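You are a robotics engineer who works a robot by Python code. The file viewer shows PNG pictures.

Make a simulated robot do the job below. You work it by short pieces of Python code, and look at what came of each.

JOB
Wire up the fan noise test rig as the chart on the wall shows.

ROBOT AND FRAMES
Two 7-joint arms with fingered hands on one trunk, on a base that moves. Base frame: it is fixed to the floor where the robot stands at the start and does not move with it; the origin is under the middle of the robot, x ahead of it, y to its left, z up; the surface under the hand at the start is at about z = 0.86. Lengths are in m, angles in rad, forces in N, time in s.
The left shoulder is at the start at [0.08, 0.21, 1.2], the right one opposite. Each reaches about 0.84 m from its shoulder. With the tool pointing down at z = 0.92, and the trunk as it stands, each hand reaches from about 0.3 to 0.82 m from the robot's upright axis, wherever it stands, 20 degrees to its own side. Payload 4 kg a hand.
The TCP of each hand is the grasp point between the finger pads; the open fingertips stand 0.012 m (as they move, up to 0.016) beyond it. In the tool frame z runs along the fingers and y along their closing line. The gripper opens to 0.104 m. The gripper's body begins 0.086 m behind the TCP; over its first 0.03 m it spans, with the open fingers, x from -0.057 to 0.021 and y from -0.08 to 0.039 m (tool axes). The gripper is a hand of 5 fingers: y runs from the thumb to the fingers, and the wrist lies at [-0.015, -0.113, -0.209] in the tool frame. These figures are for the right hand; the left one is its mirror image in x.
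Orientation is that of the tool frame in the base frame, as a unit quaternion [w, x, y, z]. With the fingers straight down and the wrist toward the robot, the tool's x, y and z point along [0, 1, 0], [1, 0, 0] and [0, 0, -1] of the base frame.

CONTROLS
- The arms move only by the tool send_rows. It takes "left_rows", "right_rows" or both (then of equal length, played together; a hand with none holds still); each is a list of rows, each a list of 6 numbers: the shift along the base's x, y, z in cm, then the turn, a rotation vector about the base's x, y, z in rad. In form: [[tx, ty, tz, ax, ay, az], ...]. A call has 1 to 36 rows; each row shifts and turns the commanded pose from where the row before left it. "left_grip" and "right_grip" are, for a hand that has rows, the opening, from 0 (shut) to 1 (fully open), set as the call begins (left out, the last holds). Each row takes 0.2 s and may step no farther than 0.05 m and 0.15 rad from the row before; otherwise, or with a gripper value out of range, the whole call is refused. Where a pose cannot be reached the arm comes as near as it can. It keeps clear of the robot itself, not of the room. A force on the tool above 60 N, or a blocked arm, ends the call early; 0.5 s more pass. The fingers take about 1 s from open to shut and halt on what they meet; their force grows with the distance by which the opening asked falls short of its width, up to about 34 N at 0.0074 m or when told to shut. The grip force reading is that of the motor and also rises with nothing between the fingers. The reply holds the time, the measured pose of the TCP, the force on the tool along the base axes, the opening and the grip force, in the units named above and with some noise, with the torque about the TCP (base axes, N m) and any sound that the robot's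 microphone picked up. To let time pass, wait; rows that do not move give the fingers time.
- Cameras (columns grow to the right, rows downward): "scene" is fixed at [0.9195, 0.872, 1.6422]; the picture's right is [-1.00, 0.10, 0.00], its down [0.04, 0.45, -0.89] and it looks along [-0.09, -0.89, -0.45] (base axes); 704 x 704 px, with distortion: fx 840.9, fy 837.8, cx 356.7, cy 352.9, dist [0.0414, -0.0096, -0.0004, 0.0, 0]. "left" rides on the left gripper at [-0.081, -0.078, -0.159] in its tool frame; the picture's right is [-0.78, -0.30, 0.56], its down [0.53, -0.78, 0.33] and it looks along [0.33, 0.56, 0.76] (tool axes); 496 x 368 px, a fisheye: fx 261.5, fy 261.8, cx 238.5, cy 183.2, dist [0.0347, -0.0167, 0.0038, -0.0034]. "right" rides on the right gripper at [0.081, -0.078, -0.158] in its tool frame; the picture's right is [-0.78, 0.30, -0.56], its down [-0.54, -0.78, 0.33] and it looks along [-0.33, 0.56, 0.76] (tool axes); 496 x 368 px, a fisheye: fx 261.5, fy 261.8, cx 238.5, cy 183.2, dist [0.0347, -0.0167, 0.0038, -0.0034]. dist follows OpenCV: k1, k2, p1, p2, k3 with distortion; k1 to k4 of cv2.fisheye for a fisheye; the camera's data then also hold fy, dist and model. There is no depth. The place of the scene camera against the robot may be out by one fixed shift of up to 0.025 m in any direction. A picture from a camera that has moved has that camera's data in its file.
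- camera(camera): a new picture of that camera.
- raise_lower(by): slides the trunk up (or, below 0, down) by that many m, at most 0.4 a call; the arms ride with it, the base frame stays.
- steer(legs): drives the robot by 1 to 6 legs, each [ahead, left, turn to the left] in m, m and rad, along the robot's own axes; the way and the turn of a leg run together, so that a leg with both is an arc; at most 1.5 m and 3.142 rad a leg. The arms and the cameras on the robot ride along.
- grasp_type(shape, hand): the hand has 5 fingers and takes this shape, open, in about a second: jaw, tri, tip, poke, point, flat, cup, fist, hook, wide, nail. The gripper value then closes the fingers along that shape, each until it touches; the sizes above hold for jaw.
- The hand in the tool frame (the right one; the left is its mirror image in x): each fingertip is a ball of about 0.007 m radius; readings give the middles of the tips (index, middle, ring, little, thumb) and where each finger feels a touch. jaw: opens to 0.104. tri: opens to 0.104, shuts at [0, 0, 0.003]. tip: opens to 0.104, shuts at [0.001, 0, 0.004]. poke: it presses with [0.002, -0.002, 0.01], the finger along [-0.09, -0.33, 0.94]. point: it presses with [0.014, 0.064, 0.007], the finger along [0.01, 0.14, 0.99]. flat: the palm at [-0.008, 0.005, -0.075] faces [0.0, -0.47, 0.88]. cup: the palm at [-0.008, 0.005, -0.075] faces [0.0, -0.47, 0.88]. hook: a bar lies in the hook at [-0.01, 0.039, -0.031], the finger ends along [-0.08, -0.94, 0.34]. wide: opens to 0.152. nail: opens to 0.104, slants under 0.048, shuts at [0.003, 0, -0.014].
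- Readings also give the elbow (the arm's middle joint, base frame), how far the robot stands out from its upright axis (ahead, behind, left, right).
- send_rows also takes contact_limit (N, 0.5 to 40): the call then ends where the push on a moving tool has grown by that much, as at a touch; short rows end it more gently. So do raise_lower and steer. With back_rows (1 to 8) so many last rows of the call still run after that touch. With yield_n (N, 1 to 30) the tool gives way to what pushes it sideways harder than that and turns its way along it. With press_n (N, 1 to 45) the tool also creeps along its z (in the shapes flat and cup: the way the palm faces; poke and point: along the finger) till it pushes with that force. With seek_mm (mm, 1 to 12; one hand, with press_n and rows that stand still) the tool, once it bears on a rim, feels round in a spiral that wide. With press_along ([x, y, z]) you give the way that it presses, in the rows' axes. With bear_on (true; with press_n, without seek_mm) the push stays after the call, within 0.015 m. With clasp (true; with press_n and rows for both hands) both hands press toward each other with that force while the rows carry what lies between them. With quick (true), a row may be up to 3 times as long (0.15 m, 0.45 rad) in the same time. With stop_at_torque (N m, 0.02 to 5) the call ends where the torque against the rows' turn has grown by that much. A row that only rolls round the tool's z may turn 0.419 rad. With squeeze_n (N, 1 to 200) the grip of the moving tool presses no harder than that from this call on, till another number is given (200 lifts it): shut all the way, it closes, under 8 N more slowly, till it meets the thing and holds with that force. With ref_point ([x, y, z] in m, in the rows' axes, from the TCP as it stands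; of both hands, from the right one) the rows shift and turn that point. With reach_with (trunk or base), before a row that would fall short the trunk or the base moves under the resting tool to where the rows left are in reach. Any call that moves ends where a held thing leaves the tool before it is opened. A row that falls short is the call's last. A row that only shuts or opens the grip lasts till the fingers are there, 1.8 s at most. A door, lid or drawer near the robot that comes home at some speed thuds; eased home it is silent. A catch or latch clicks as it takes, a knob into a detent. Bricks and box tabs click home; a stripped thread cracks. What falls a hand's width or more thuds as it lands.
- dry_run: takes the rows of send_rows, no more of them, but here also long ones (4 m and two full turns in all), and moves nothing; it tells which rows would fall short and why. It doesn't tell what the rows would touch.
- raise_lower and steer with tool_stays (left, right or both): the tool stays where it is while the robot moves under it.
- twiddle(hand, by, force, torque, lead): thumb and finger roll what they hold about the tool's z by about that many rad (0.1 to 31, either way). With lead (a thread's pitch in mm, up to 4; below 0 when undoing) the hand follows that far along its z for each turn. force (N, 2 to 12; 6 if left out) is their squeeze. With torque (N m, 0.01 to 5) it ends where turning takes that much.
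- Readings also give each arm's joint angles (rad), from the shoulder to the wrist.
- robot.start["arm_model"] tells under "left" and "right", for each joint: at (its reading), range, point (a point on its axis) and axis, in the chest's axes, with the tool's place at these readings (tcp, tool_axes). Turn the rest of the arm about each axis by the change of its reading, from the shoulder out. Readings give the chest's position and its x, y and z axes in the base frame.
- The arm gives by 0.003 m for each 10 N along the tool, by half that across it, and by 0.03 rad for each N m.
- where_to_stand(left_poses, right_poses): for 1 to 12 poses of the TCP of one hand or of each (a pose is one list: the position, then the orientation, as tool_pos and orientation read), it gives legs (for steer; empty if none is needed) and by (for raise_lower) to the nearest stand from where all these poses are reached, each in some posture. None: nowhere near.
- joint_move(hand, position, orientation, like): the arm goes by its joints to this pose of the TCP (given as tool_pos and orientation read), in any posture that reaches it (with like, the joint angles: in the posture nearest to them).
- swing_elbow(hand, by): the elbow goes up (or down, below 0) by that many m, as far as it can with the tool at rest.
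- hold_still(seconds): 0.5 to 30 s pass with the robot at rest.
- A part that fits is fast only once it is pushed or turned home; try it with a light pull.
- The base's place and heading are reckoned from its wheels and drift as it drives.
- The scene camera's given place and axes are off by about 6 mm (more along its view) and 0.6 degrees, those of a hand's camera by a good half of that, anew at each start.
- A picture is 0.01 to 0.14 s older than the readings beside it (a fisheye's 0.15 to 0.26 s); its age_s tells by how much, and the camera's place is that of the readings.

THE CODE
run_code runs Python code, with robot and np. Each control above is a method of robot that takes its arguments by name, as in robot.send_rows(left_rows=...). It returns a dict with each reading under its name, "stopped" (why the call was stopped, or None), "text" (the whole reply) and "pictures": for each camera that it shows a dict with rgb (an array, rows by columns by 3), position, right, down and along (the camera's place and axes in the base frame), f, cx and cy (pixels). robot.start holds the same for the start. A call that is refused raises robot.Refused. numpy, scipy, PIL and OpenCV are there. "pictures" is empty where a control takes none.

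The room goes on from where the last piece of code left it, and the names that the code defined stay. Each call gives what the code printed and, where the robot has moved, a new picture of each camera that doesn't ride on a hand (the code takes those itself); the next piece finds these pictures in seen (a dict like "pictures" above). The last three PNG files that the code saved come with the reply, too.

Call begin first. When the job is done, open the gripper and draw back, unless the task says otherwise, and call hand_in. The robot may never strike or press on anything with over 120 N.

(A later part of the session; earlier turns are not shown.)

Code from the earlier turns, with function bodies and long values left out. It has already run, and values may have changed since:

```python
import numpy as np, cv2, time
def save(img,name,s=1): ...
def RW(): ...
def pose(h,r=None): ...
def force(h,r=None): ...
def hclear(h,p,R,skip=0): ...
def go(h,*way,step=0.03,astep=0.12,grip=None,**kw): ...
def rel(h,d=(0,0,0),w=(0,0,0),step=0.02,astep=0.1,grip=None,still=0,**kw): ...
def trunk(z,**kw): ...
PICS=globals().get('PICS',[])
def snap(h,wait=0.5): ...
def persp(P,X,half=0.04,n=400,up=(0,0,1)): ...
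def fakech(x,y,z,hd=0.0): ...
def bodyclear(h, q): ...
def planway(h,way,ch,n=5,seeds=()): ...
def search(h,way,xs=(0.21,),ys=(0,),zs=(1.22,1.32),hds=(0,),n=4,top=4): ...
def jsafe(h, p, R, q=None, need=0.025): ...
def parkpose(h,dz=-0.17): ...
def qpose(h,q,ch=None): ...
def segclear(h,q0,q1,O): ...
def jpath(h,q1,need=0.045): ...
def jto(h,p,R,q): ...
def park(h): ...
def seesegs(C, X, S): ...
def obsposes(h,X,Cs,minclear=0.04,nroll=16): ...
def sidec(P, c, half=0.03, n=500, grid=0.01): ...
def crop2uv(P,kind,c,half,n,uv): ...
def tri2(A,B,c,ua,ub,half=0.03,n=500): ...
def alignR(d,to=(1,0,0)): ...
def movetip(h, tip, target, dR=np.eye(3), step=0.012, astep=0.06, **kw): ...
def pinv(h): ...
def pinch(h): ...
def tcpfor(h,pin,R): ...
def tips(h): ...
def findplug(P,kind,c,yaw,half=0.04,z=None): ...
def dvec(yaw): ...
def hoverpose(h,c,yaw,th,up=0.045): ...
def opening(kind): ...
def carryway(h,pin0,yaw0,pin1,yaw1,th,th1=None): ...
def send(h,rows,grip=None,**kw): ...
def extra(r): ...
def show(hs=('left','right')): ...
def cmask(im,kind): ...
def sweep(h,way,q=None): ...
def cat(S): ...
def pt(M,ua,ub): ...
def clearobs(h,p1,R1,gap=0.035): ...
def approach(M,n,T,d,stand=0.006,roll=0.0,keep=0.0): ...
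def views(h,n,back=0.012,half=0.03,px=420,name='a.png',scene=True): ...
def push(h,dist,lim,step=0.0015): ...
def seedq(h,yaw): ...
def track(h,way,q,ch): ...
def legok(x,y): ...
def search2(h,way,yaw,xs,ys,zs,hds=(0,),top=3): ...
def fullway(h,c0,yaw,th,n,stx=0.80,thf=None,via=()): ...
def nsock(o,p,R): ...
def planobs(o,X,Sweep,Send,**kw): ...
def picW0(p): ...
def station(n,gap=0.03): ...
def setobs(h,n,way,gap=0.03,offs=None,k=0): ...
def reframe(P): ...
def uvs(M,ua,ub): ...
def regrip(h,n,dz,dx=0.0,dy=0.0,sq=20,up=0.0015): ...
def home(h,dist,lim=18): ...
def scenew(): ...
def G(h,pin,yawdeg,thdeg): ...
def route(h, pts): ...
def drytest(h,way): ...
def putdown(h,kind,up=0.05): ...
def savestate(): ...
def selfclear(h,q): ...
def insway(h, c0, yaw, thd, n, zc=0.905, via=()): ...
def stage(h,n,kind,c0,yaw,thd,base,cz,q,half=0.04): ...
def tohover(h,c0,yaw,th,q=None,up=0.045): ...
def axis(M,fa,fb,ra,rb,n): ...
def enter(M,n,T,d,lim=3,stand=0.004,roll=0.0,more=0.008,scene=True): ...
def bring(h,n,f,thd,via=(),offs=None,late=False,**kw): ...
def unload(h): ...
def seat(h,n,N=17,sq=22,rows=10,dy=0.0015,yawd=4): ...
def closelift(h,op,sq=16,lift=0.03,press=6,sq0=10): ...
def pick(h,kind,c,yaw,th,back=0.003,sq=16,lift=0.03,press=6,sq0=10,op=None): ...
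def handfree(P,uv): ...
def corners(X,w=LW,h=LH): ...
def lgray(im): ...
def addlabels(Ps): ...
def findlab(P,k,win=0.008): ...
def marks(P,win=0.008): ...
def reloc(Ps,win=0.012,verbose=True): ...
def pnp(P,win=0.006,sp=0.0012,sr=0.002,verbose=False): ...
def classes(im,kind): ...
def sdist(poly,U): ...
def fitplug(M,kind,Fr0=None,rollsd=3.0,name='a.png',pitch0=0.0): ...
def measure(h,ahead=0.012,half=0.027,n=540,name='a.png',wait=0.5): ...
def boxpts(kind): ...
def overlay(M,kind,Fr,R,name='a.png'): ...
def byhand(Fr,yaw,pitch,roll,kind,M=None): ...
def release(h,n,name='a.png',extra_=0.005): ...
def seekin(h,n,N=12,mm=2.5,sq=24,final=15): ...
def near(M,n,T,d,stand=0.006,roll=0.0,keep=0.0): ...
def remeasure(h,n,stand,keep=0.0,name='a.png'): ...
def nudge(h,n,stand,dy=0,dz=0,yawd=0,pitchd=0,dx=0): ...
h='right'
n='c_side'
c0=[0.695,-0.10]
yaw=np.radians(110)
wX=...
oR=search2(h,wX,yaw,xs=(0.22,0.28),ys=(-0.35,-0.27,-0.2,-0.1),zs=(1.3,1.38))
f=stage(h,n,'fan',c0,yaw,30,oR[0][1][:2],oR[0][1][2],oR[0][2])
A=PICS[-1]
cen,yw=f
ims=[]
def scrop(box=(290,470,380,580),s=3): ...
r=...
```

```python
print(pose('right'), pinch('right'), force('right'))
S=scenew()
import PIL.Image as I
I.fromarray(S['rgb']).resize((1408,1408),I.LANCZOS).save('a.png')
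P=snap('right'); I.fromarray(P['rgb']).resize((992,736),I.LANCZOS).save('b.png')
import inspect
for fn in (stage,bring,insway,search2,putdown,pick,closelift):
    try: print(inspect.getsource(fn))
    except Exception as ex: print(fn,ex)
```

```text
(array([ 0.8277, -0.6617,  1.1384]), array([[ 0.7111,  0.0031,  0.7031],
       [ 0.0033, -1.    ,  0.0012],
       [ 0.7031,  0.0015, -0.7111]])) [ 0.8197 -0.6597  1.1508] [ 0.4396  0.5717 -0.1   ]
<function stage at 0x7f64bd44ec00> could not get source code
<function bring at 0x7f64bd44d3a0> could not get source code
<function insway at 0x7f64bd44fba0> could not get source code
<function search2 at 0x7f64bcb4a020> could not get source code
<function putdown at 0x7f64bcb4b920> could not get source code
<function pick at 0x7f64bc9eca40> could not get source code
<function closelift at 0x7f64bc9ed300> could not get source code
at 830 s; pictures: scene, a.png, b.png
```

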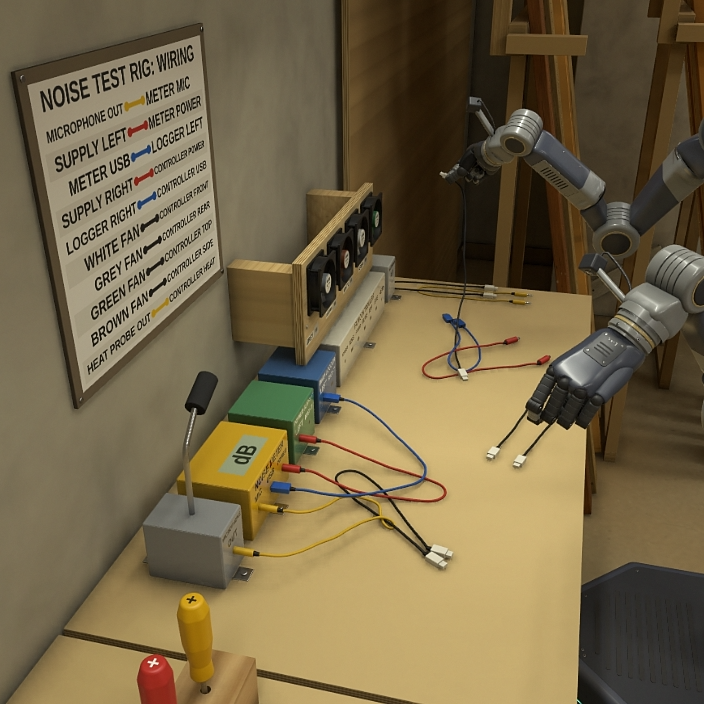

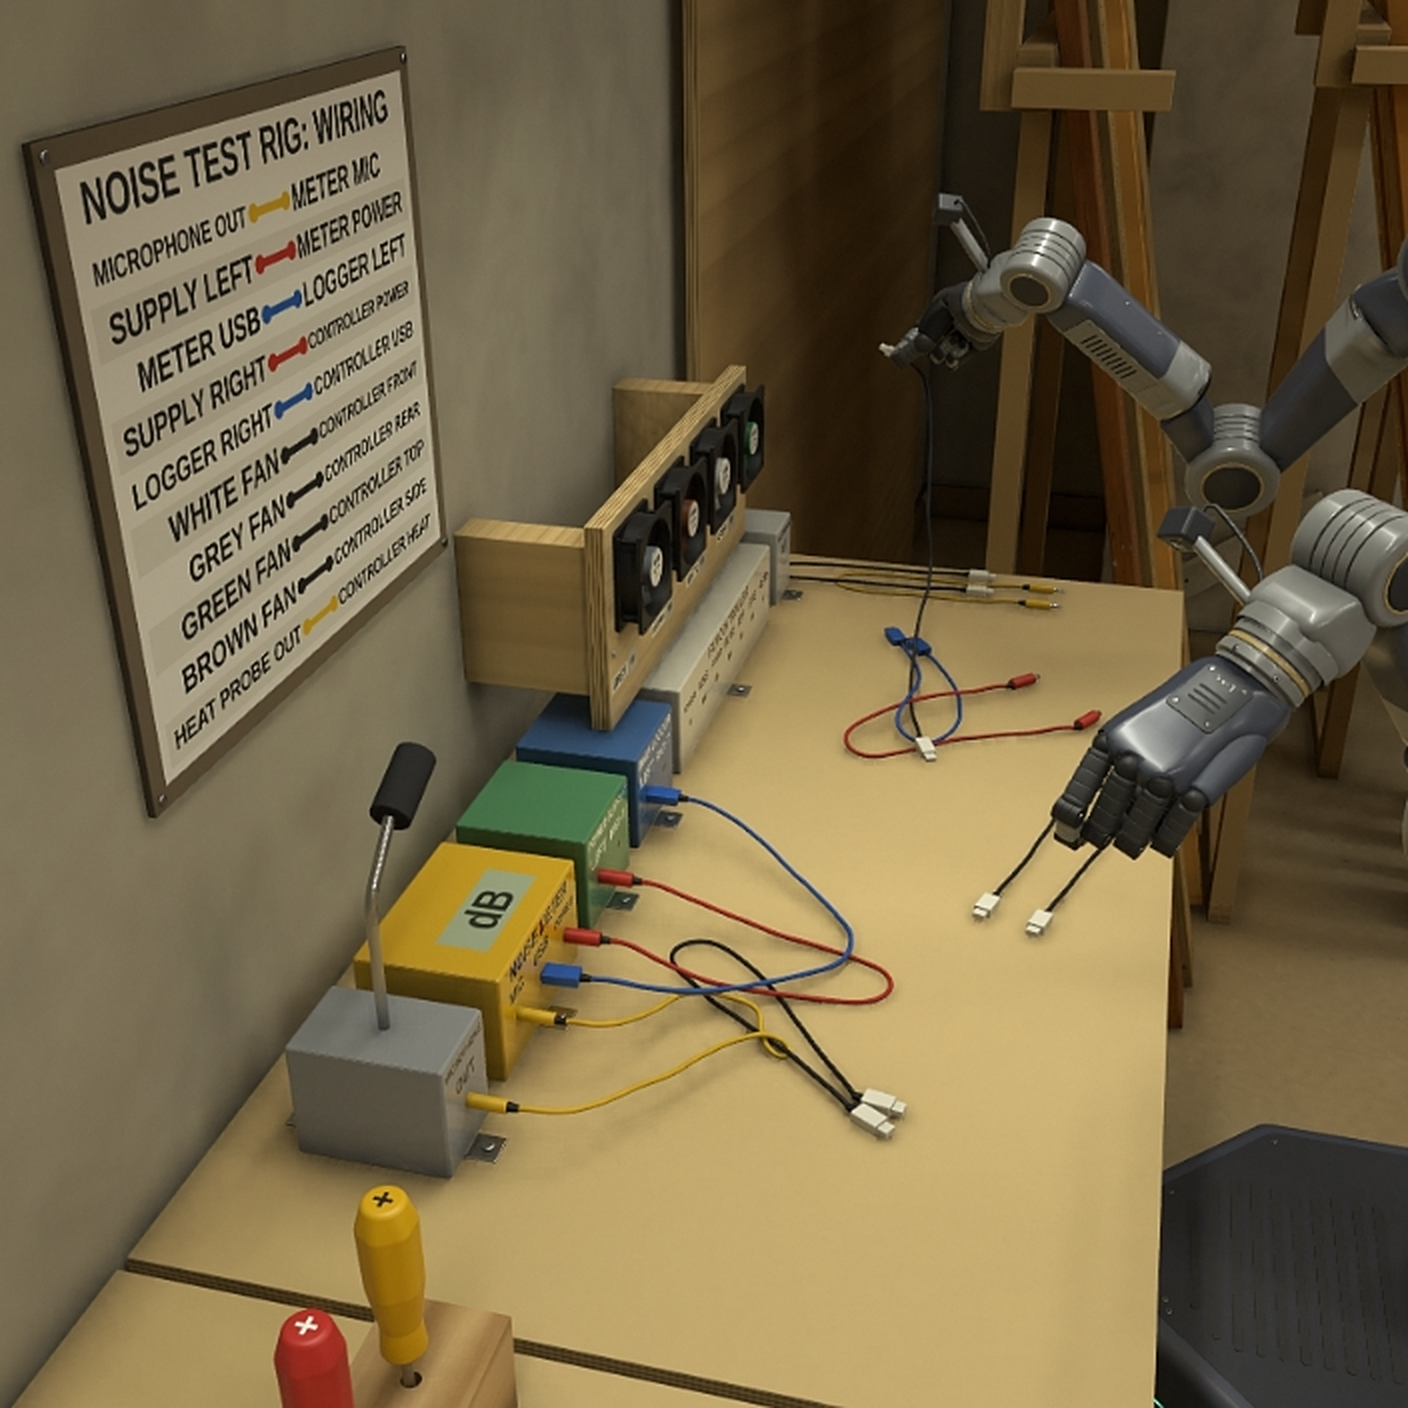

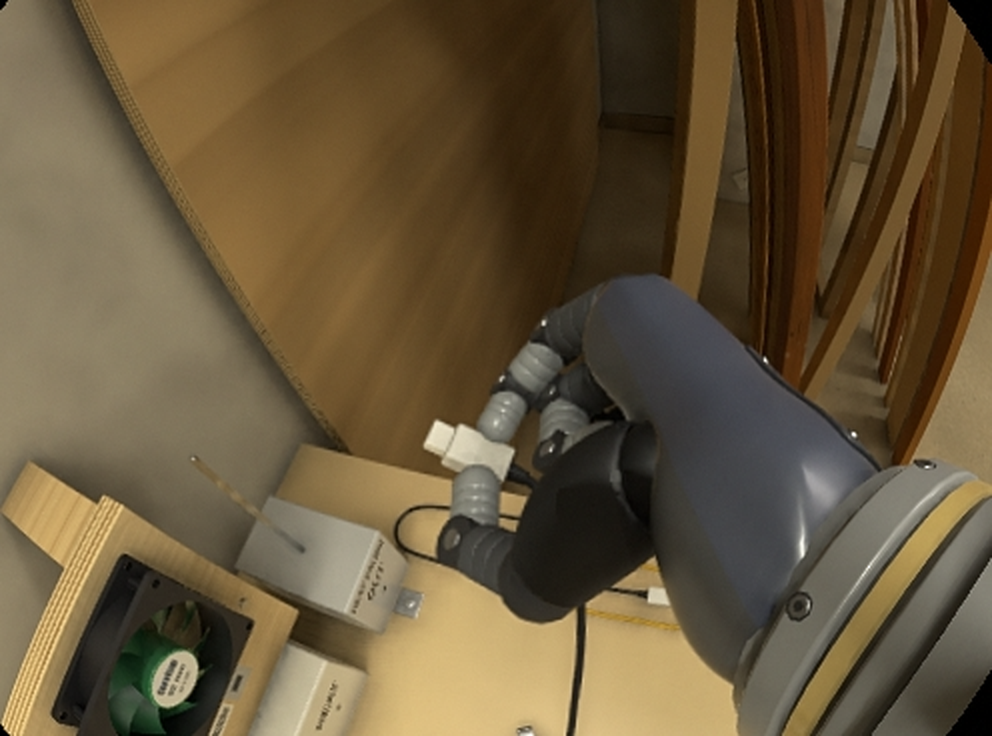

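```python
import glob,os
fs=sorted(glob.glob('/workdir/runs/start0/lib*.py'),key=os.path.getmtime)
print([(os.path.basename(f),os.path.getsize(f)) for f in fs])
import re
src={}
for f in fs:
    t=open(f).read()
    parts=re.split(r'(?m)^(?=def )',t)
    for p in parts:
        m=re.match(r'def (\w+)',p)
        if m: src[m.group(1)]=(os.path.basename(f),p)
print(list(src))
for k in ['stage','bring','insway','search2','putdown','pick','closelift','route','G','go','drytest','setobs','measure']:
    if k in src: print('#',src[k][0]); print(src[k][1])
```

```text
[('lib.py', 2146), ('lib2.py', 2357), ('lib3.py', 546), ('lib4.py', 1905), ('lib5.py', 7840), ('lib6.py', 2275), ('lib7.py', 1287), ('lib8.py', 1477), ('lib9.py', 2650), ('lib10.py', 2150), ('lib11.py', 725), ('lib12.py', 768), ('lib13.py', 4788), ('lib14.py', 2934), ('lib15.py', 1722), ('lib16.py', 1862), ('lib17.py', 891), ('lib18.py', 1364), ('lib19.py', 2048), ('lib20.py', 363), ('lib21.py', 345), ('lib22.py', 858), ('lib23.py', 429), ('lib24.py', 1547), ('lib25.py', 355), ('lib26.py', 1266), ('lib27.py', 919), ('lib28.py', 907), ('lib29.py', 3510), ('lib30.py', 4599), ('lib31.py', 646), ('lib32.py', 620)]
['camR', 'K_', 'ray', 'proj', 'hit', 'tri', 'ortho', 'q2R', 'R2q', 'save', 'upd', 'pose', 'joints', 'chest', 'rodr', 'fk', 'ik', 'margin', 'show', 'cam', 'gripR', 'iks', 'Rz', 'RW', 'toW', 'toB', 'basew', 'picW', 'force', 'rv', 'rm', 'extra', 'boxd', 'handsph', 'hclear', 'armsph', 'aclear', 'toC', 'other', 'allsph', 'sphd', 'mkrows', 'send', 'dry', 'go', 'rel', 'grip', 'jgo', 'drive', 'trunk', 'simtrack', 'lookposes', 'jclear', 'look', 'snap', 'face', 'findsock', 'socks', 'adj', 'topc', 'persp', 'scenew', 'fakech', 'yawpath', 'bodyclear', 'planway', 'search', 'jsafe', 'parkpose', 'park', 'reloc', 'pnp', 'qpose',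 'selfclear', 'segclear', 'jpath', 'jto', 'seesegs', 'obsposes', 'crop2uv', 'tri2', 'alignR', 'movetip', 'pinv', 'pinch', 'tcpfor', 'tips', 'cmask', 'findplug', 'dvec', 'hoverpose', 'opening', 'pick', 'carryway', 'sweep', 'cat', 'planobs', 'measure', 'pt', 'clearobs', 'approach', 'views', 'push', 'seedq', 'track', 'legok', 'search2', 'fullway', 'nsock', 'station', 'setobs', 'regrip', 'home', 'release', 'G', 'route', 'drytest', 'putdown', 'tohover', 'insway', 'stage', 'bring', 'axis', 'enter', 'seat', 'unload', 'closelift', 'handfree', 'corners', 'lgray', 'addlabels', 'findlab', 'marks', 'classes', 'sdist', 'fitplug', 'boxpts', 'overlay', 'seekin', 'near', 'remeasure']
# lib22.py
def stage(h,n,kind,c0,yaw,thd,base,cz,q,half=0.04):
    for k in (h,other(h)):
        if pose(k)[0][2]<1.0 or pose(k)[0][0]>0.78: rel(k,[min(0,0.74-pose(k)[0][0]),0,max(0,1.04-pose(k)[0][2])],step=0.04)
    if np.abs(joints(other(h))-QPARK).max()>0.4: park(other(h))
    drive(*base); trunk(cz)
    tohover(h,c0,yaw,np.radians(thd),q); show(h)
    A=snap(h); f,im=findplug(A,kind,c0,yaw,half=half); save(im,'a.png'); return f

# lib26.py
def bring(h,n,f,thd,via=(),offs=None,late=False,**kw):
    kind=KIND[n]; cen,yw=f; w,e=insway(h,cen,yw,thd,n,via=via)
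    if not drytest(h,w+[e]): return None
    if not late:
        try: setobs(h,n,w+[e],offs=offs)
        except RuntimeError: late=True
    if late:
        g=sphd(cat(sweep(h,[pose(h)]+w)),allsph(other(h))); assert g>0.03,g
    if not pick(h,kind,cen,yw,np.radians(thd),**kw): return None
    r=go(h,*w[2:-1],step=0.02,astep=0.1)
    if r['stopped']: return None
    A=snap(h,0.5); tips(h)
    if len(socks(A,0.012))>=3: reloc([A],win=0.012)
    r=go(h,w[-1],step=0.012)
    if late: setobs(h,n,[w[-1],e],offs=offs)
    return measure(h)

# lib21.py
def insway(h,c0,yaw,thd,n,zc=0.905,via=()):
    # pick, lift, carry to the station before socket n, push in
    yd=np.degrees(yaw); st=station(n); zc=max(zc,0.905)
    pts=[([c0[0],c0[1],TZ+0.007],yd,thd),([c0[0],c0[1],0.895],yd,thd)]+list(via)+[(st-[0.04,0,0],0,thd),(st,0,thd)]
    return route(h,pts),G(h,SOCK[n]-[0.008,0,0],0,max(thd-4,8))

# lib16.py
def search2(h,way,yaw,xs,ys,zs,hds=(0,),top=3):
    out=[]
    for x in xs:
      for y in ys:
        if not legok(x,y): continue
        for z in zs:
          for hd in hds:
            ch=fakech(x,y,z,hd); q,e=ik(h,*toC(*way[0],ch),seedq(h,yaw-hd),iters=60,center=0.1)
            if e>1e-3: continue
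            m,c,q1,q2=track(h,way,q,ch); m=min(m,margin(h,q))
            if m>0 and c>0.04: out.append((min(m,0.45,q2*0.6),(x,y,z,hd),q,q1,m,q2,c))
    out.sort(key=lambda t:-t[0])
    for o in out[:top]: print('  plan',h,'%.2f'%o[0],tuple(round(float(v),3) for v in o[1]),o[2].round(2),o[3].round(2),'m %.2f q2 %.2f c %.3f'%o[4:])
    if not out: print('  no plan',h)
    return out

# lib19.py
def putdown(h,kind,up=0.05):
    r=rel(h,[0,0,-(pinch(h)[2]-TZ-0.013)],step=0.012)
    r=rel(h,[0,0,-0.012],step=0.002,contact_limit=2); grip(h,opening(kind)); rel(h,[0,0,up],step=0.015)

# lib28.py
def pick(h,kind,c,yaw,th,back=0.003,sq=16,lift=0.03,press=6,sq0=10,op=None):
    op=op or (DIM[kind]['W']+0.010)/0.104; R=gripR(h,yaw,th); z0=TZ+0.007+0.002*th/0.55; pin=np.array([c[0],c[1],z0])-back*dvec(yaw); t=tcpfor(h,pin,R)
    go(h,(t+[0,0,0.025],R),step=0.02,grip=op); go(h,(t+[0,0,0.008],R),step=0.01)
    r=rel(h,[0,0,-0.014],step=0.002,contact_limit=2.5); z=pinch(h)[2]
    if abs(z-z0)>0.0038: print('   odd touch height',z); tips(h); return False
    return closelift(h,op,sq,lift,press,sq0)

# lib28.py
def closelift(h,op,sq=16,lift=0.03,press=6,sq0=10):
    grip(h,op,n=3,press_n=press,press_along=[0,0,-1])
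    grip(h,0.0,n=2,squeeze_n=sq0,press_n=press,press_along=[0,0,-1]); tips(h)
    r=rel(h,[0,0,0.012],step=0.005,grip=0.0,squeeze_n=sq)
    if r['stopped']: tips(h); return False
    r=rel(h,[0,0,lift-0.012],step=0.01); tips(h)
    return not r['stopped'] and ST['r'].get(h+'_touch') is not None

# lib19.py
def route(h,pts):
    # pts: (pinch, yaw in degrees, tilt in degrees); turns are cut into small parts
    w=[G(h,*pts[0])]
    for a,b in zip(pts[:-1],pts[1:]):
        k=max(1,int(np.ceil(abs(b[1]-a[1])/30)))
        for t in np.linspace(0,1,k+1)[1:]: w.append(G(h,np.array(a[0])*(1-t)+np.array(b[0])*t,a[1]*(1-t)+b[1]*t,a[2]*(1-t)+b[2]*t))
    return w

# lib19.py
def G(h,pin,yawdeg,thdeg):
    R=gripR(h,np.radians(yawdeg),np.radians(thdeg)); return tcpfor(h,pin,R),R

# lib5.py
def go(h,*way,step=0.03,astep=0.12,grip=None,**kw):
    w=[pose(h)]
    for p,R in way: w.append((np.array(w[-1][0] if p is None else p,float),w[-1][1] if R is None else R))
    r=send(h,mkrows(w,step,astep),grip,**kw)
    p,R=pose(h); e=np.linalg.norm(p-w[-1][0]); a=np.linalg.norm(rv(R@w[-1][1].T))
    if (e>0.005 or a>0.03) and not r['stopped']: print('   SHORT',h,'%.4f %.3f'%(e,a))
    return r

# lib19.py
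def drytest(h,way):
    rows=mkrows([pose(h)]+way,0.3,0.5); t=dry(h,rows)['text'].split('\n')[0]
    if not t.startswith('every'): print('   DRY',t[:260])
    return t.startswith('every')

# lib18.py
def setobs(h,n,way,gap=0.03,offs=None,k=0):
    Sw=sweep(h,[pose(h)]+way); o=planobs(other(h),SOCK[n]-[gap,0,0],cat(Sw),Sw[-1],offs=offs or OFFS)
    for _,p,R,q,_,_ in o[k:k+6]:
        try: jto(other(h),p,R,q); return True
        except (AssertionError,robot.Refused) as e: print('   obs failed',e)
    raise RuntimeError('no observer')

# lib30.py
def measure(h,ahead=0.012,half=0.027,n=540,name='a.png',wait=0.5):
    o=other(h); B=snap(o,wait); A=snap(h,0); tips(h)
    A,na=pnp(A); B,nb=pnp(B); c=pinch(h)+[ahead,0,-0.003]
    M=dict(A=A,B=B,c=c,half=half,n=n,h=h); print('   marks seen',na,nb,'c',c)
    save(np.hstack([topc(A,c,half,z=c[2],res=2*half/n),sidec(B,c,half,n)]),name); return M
at 830 s; pictures: none, as the robot has not moved
```

```python
im=I.fromarray(S['rgb']).crop((400,270,570,400)).resize((1360,1040),I.BICUBIC); im.save('a.png')
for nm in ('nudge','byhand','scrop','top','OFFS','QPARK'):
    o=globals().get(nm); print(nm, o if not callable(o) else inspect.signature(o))
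print([ (np.round(w[0],3)) for w in wX])
```

```text
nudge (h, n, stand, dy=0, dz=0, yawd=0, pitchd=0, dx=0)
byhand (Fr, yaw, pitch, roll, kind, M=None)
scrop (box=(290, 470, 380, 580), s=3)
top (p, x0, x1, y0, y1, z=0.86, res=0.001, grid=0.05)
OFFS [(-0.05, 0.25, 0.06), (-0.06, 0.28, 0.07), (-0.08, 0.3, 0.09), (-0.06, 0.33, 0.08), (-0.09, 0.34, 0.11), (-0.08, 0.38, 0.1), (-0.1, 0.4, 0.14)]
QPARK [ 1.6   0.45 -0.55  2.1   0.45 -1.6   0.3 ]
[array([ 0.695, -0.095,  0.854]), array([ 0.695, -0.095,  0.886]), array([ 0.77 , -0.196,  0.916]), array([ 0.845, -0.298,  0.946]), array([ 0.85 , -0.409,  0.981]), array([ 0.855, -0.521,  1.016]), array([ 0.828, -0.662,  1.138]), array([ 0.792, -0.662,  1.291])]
at 830 s; pictures: a.png
```

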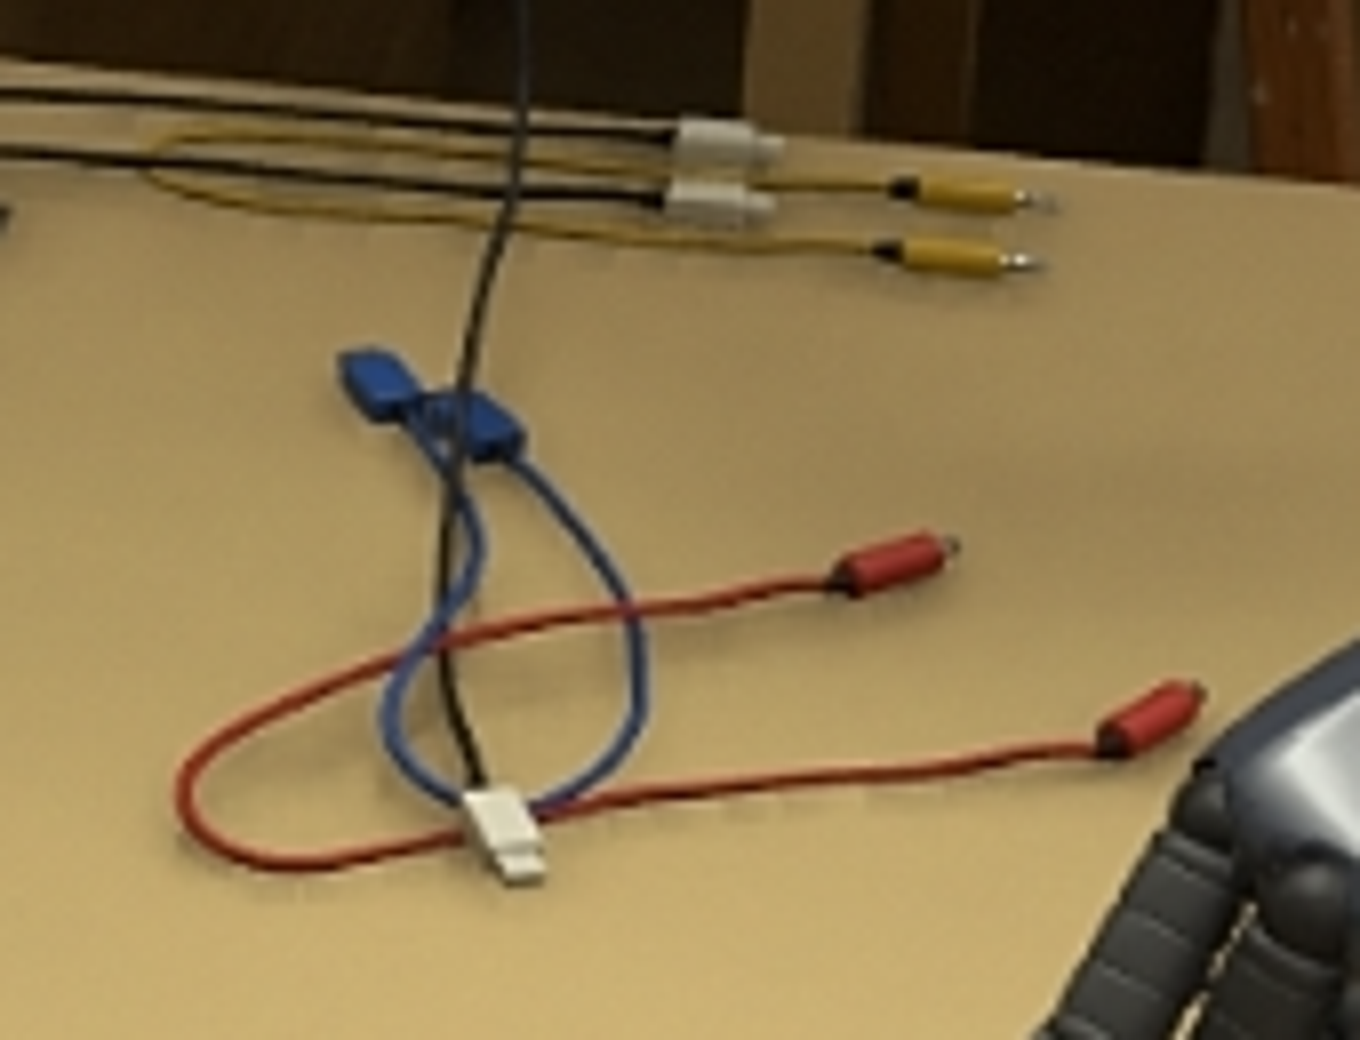

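```python
h='right'
def zoomS(box=(400,230,570,400),s=5):
    S=scenew(); return np.array(I.fromarray(S['rgb']).crop(box).resize(((box[2]-box[0])*s,(box[3]-box[1])*s),I.BICUBIC))
r=go(h,G(h,[0.80,-0.66,1.215],0,54),step=0.015,contact_limit=2.5); tips(h); z1=zoomS()
r=go(h,G(h,[0.79,-0.66,1.27],0,61),step=0.015,contact_limit=2.5); tips(h); z2=zoomS()
save(np.hstack([z1,z2]),'a.png'); show(h)
```

```text
touch [(1.8, 5.7, -11.2), None, None, None, (1.7, -7.5, -12.1)] op 0.01 gf 9.2 F [ 0.2 -0.2 -0.5] pinch [ 0.7993 -0.6586  1.2144] 
   touch [(-0.1, 5.5, -10.1), None, None, None, (0.9, -7.5, -11.9)] op 0.01 gf 8.9 F [-0.8 -0.1 -0.1] pinch [ 0.7904 -0.6601  1.2692] 
t 836.2 base [ 0.2233 -0.3436  0.0053] cz 1.2989
  right [ 0.8017 -0.6621  1.2596] z [ 0.88  0.   -0.48] F [-0.8 -0.1 -0.1] op 0.01 q [ 0.41  0.83 -0.47  1.88 -0.4  -1.72  1.8 ]
at 837 s; pictures: scene, a.png
```

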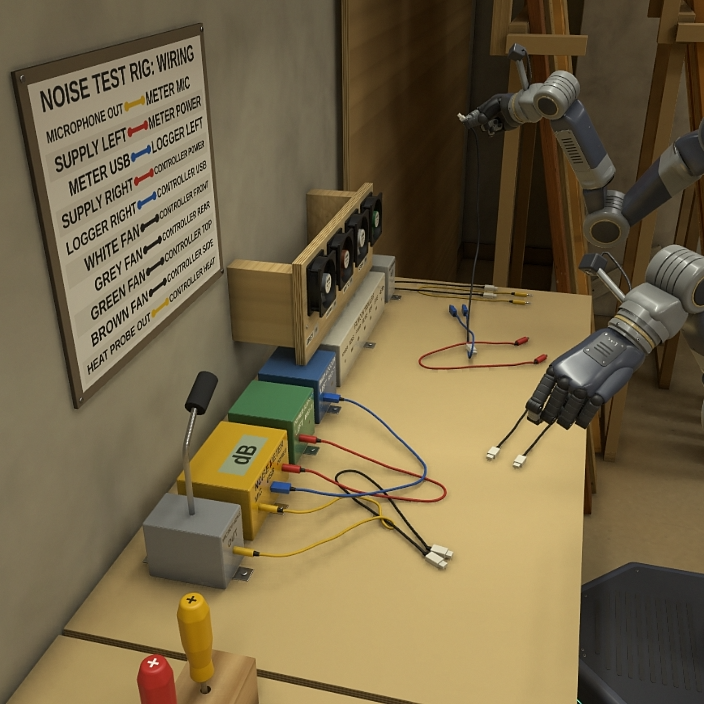

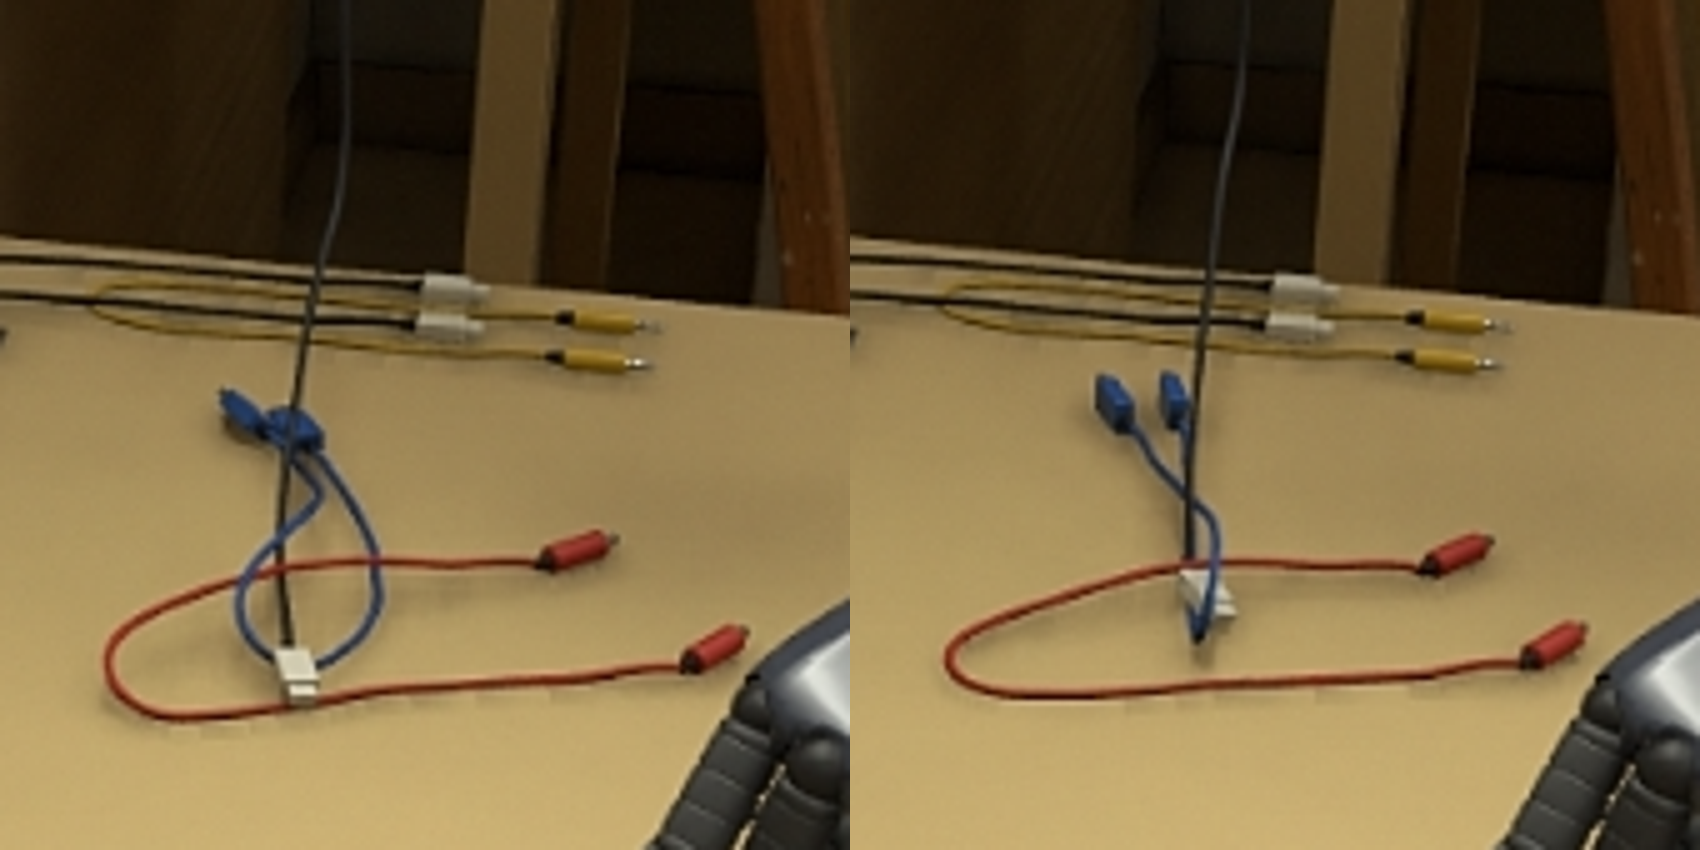

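```python
r=go(h,G(h,[0.785,-0.66,1.305],0,65),step=0.012,contact_limit=2.5); tips(h); z1=zoomS()
r=go(h,G(h,[0.785,-0.655,1.335],0,68),step=0.012,contact_limit=2.5); tips(h); z2=zoomS()
save(np.hstack([z1,z2]),'a.png'); show(h)
```

```text
touch [(0.3, 6.7, -11.1), None, None, None, (1.4, -7.7, -11.5)] op 0.01 gf 8.5 F [-0.3  0.5  0.1] pinch [ 0.7847 -0.661   1.3054] 
   touch [(0.9, 5.2, -10.8), None, None, None, (1.8, -8.8, -12.8)] op 0.01 gf 9.1 F [ 0.   0.  -0.8] pinch [ 0.7872 -0.6546  1.3346] 
t 842.1 base [ 0.2233 -0.3436  0.0053] cz 1.3002
  right [ 0.7995 -0.6566  1.3264] z [ 0.93 -0.   -0.38] F [ 0.   0.  -0.8] op 0.01 q [ 0.37  0.96 -0.43  1.89 -0.39 -1.76  1.81]
at 842 s; pictures: scene, a.png
```

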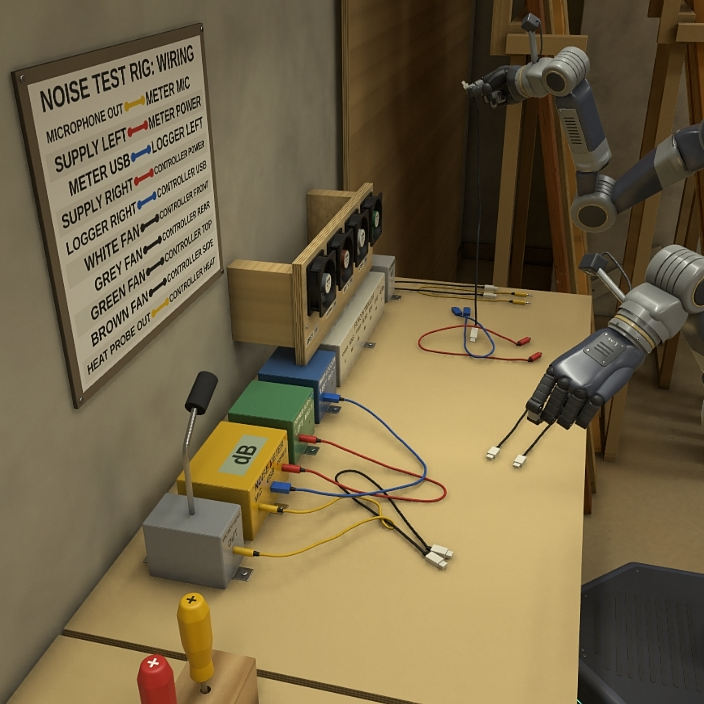

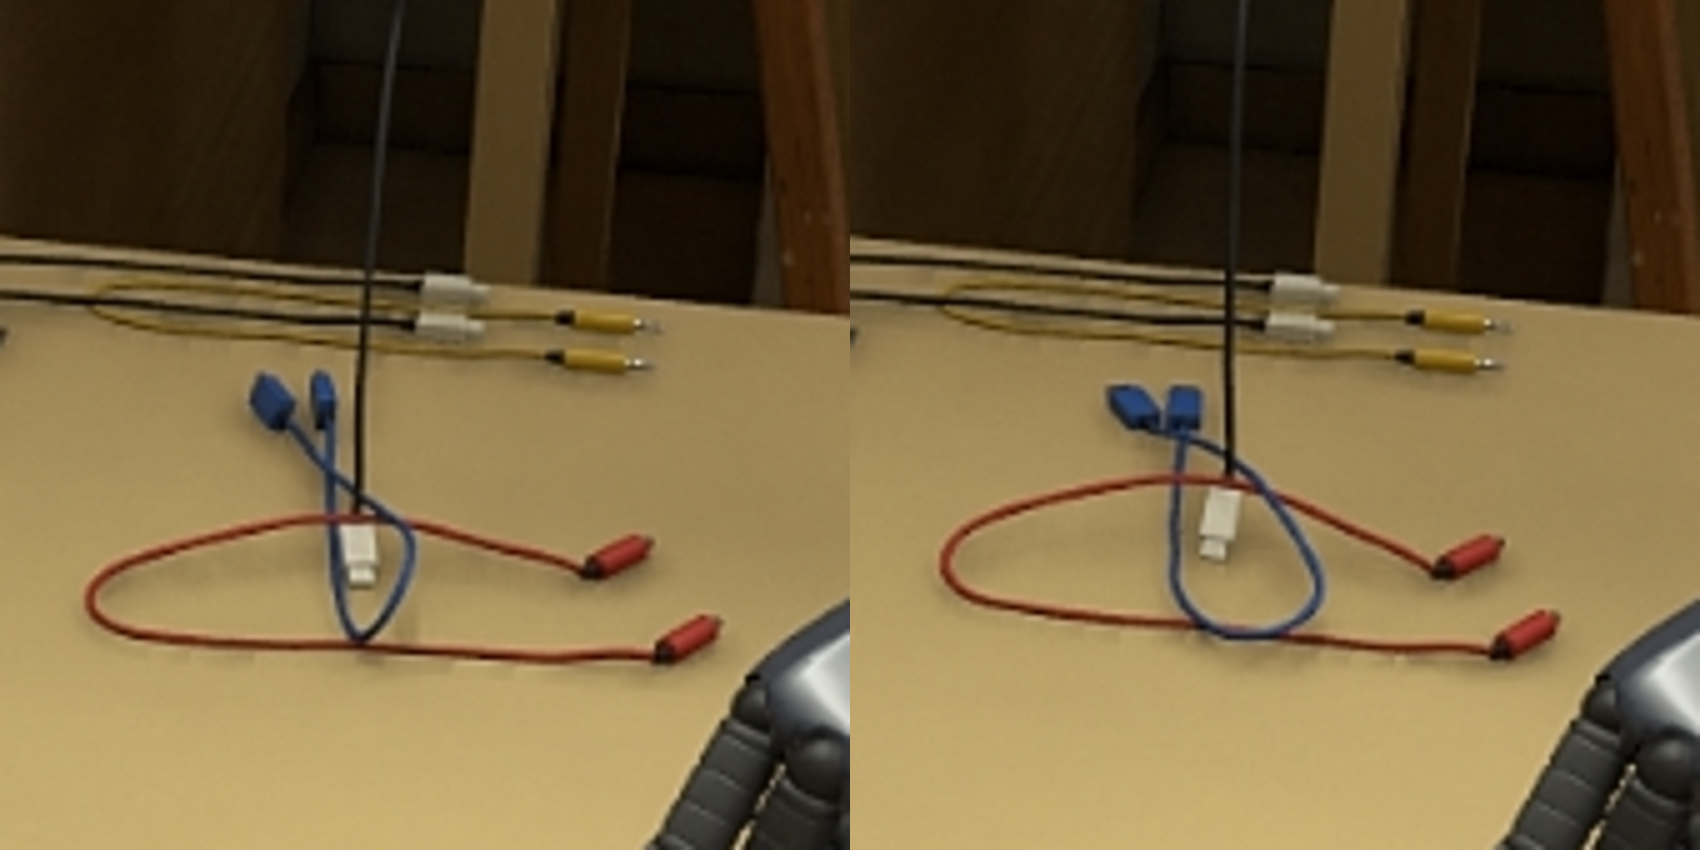

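```python
r=go(h,G(h,[0.77,-0.55,1.35],0,68),step=0.02,contact_limit=2.5); tips(h); z1=zoomS()
r=go(h,G(h,[0.75,-0.45,1.355],0,68),step=0.02,contact_limit=2.5); tips(h); z2=zoomS()
save(np.hstack([z1,z2]),'a.png'); show(h)
```

```text
touch [(1.7, 4.9, -11.6), None, None, None, (1.6, -7.9, -11.9)] op 0.01 gf 9.4 F [ 0.  -0.4 -0.2] pinch [ 0.7691 -0.5497  1.35  ] 
   touch [(1.7, 5.7, -11.6), None, None, None, (1.7, -8.6, -12.1)] op 0.01 gf 8.6 F [-0.2  0.6 -0.3] pinch [ 0.7493 -0.4509  1.3554] 
t 851.3 base [ 0.2233 -0.3436  0.0053] cz 1.2983
  right [ 0.7616 -0.4528  1.3472] z [ 0.93  0.01 -0.37] F [-0.2  0.6 -0.3] op 0.01 q [-0.49  1.02 -0.18  1.76 -1.1  -1.89  1.76]
at 851 s; pictures: scene, a.png
```

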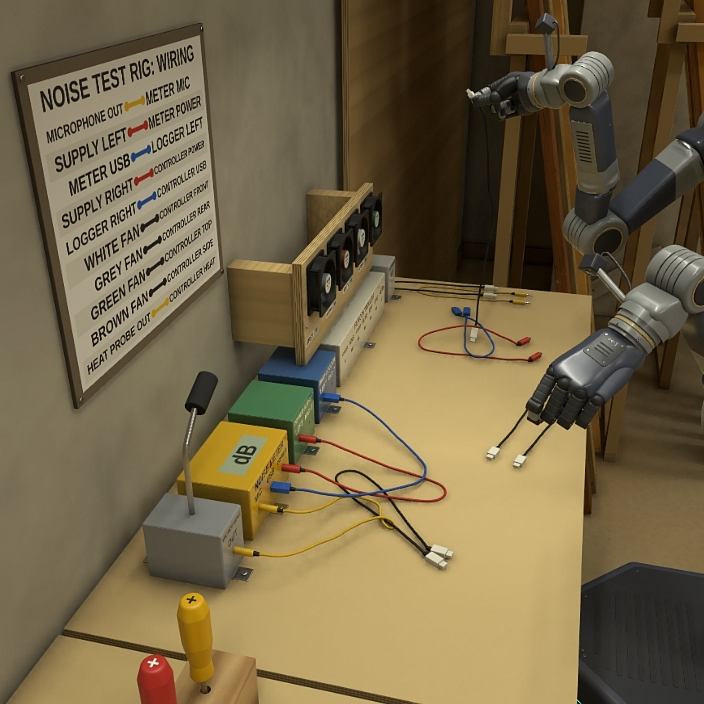

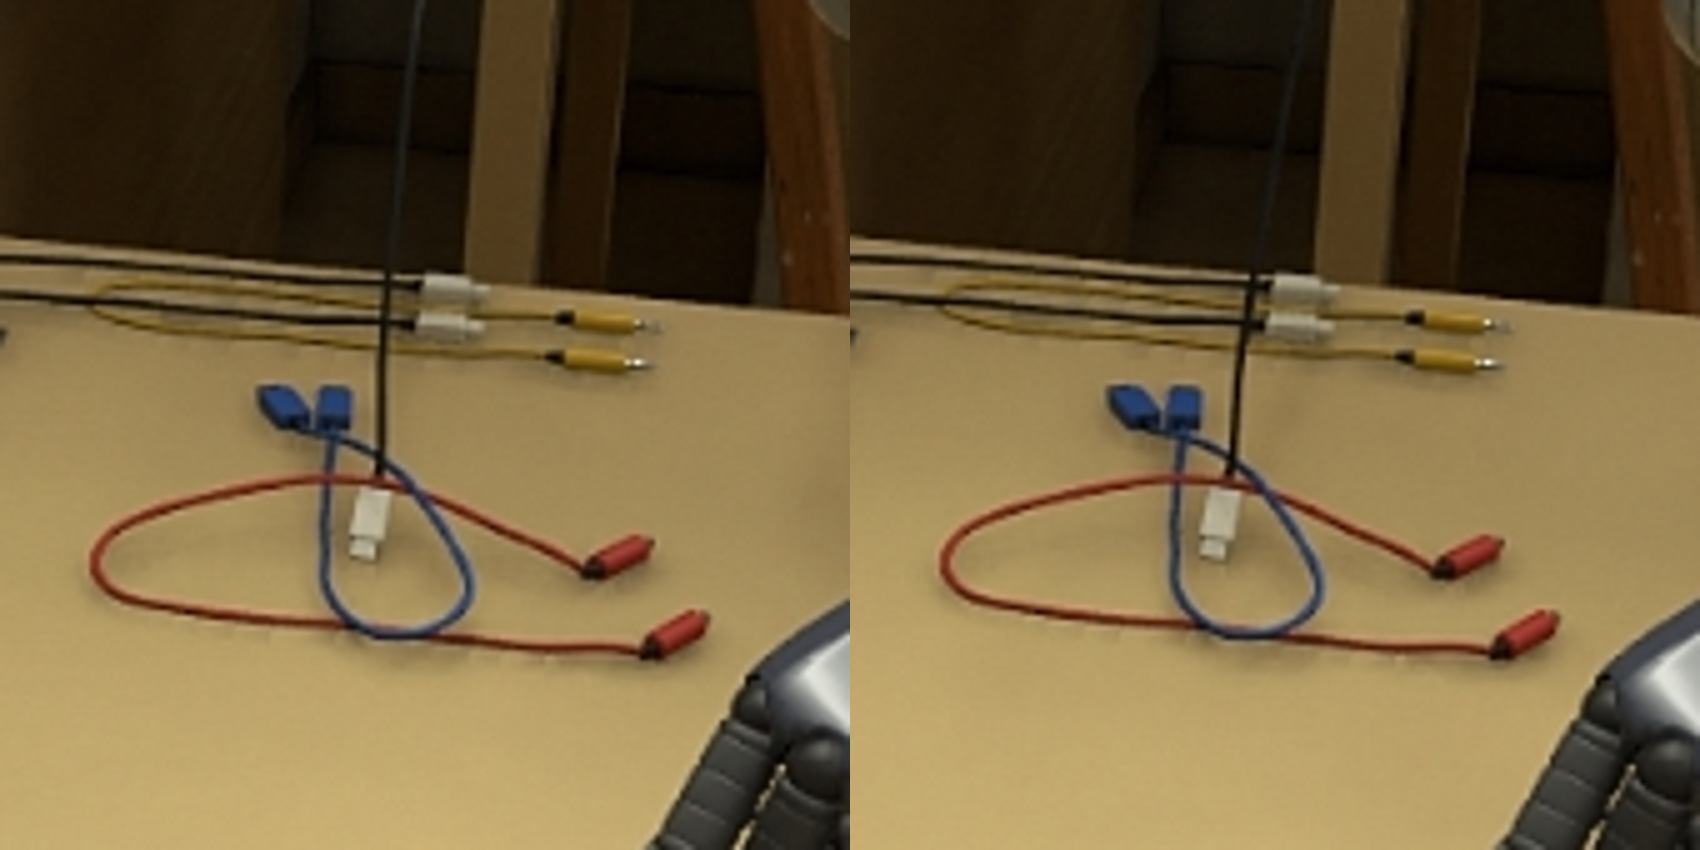

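```python
r=trunk(1.335,contact_limit=2.5); tips(h); z1=zoomS()
r=trunk(1.36,contact_limit=2.5); tips(h); z2=zoomS()
save(np.hstack([z1,z2]),'a.png'); show(h)
```

```text
touch [(1.4, 6.1, -10.9), None, None, None, (2.7, -7.4, -12.0)] op 0.01 gf 8.8 F [-0.1 -0.1  0. ] pinch [ 0.7495 -0.4489  1.3916] 
   touch [(1.3, 5.7, -10.6), None, None, None, (2.4, -8.0, -12.3)] op 0.01 gf 9.3 F [-0.5  0.2 -0.7] pinch [ 0.7494 -0.4504  1.4169] 
t 857.1 base [ 0.2233 -0.3436  0.0053] cz 1.3588
  right [ 0.7617 -0.4523  1.4087] z [ 0.93  0.01 -0.37] F [-0.5  0.2 -0.7] op 0.01 q [-0.5   1.02 -0.16  1.76 -1.11 -1.87  1.75]
at 857 s; pictures: scene, a.png
```

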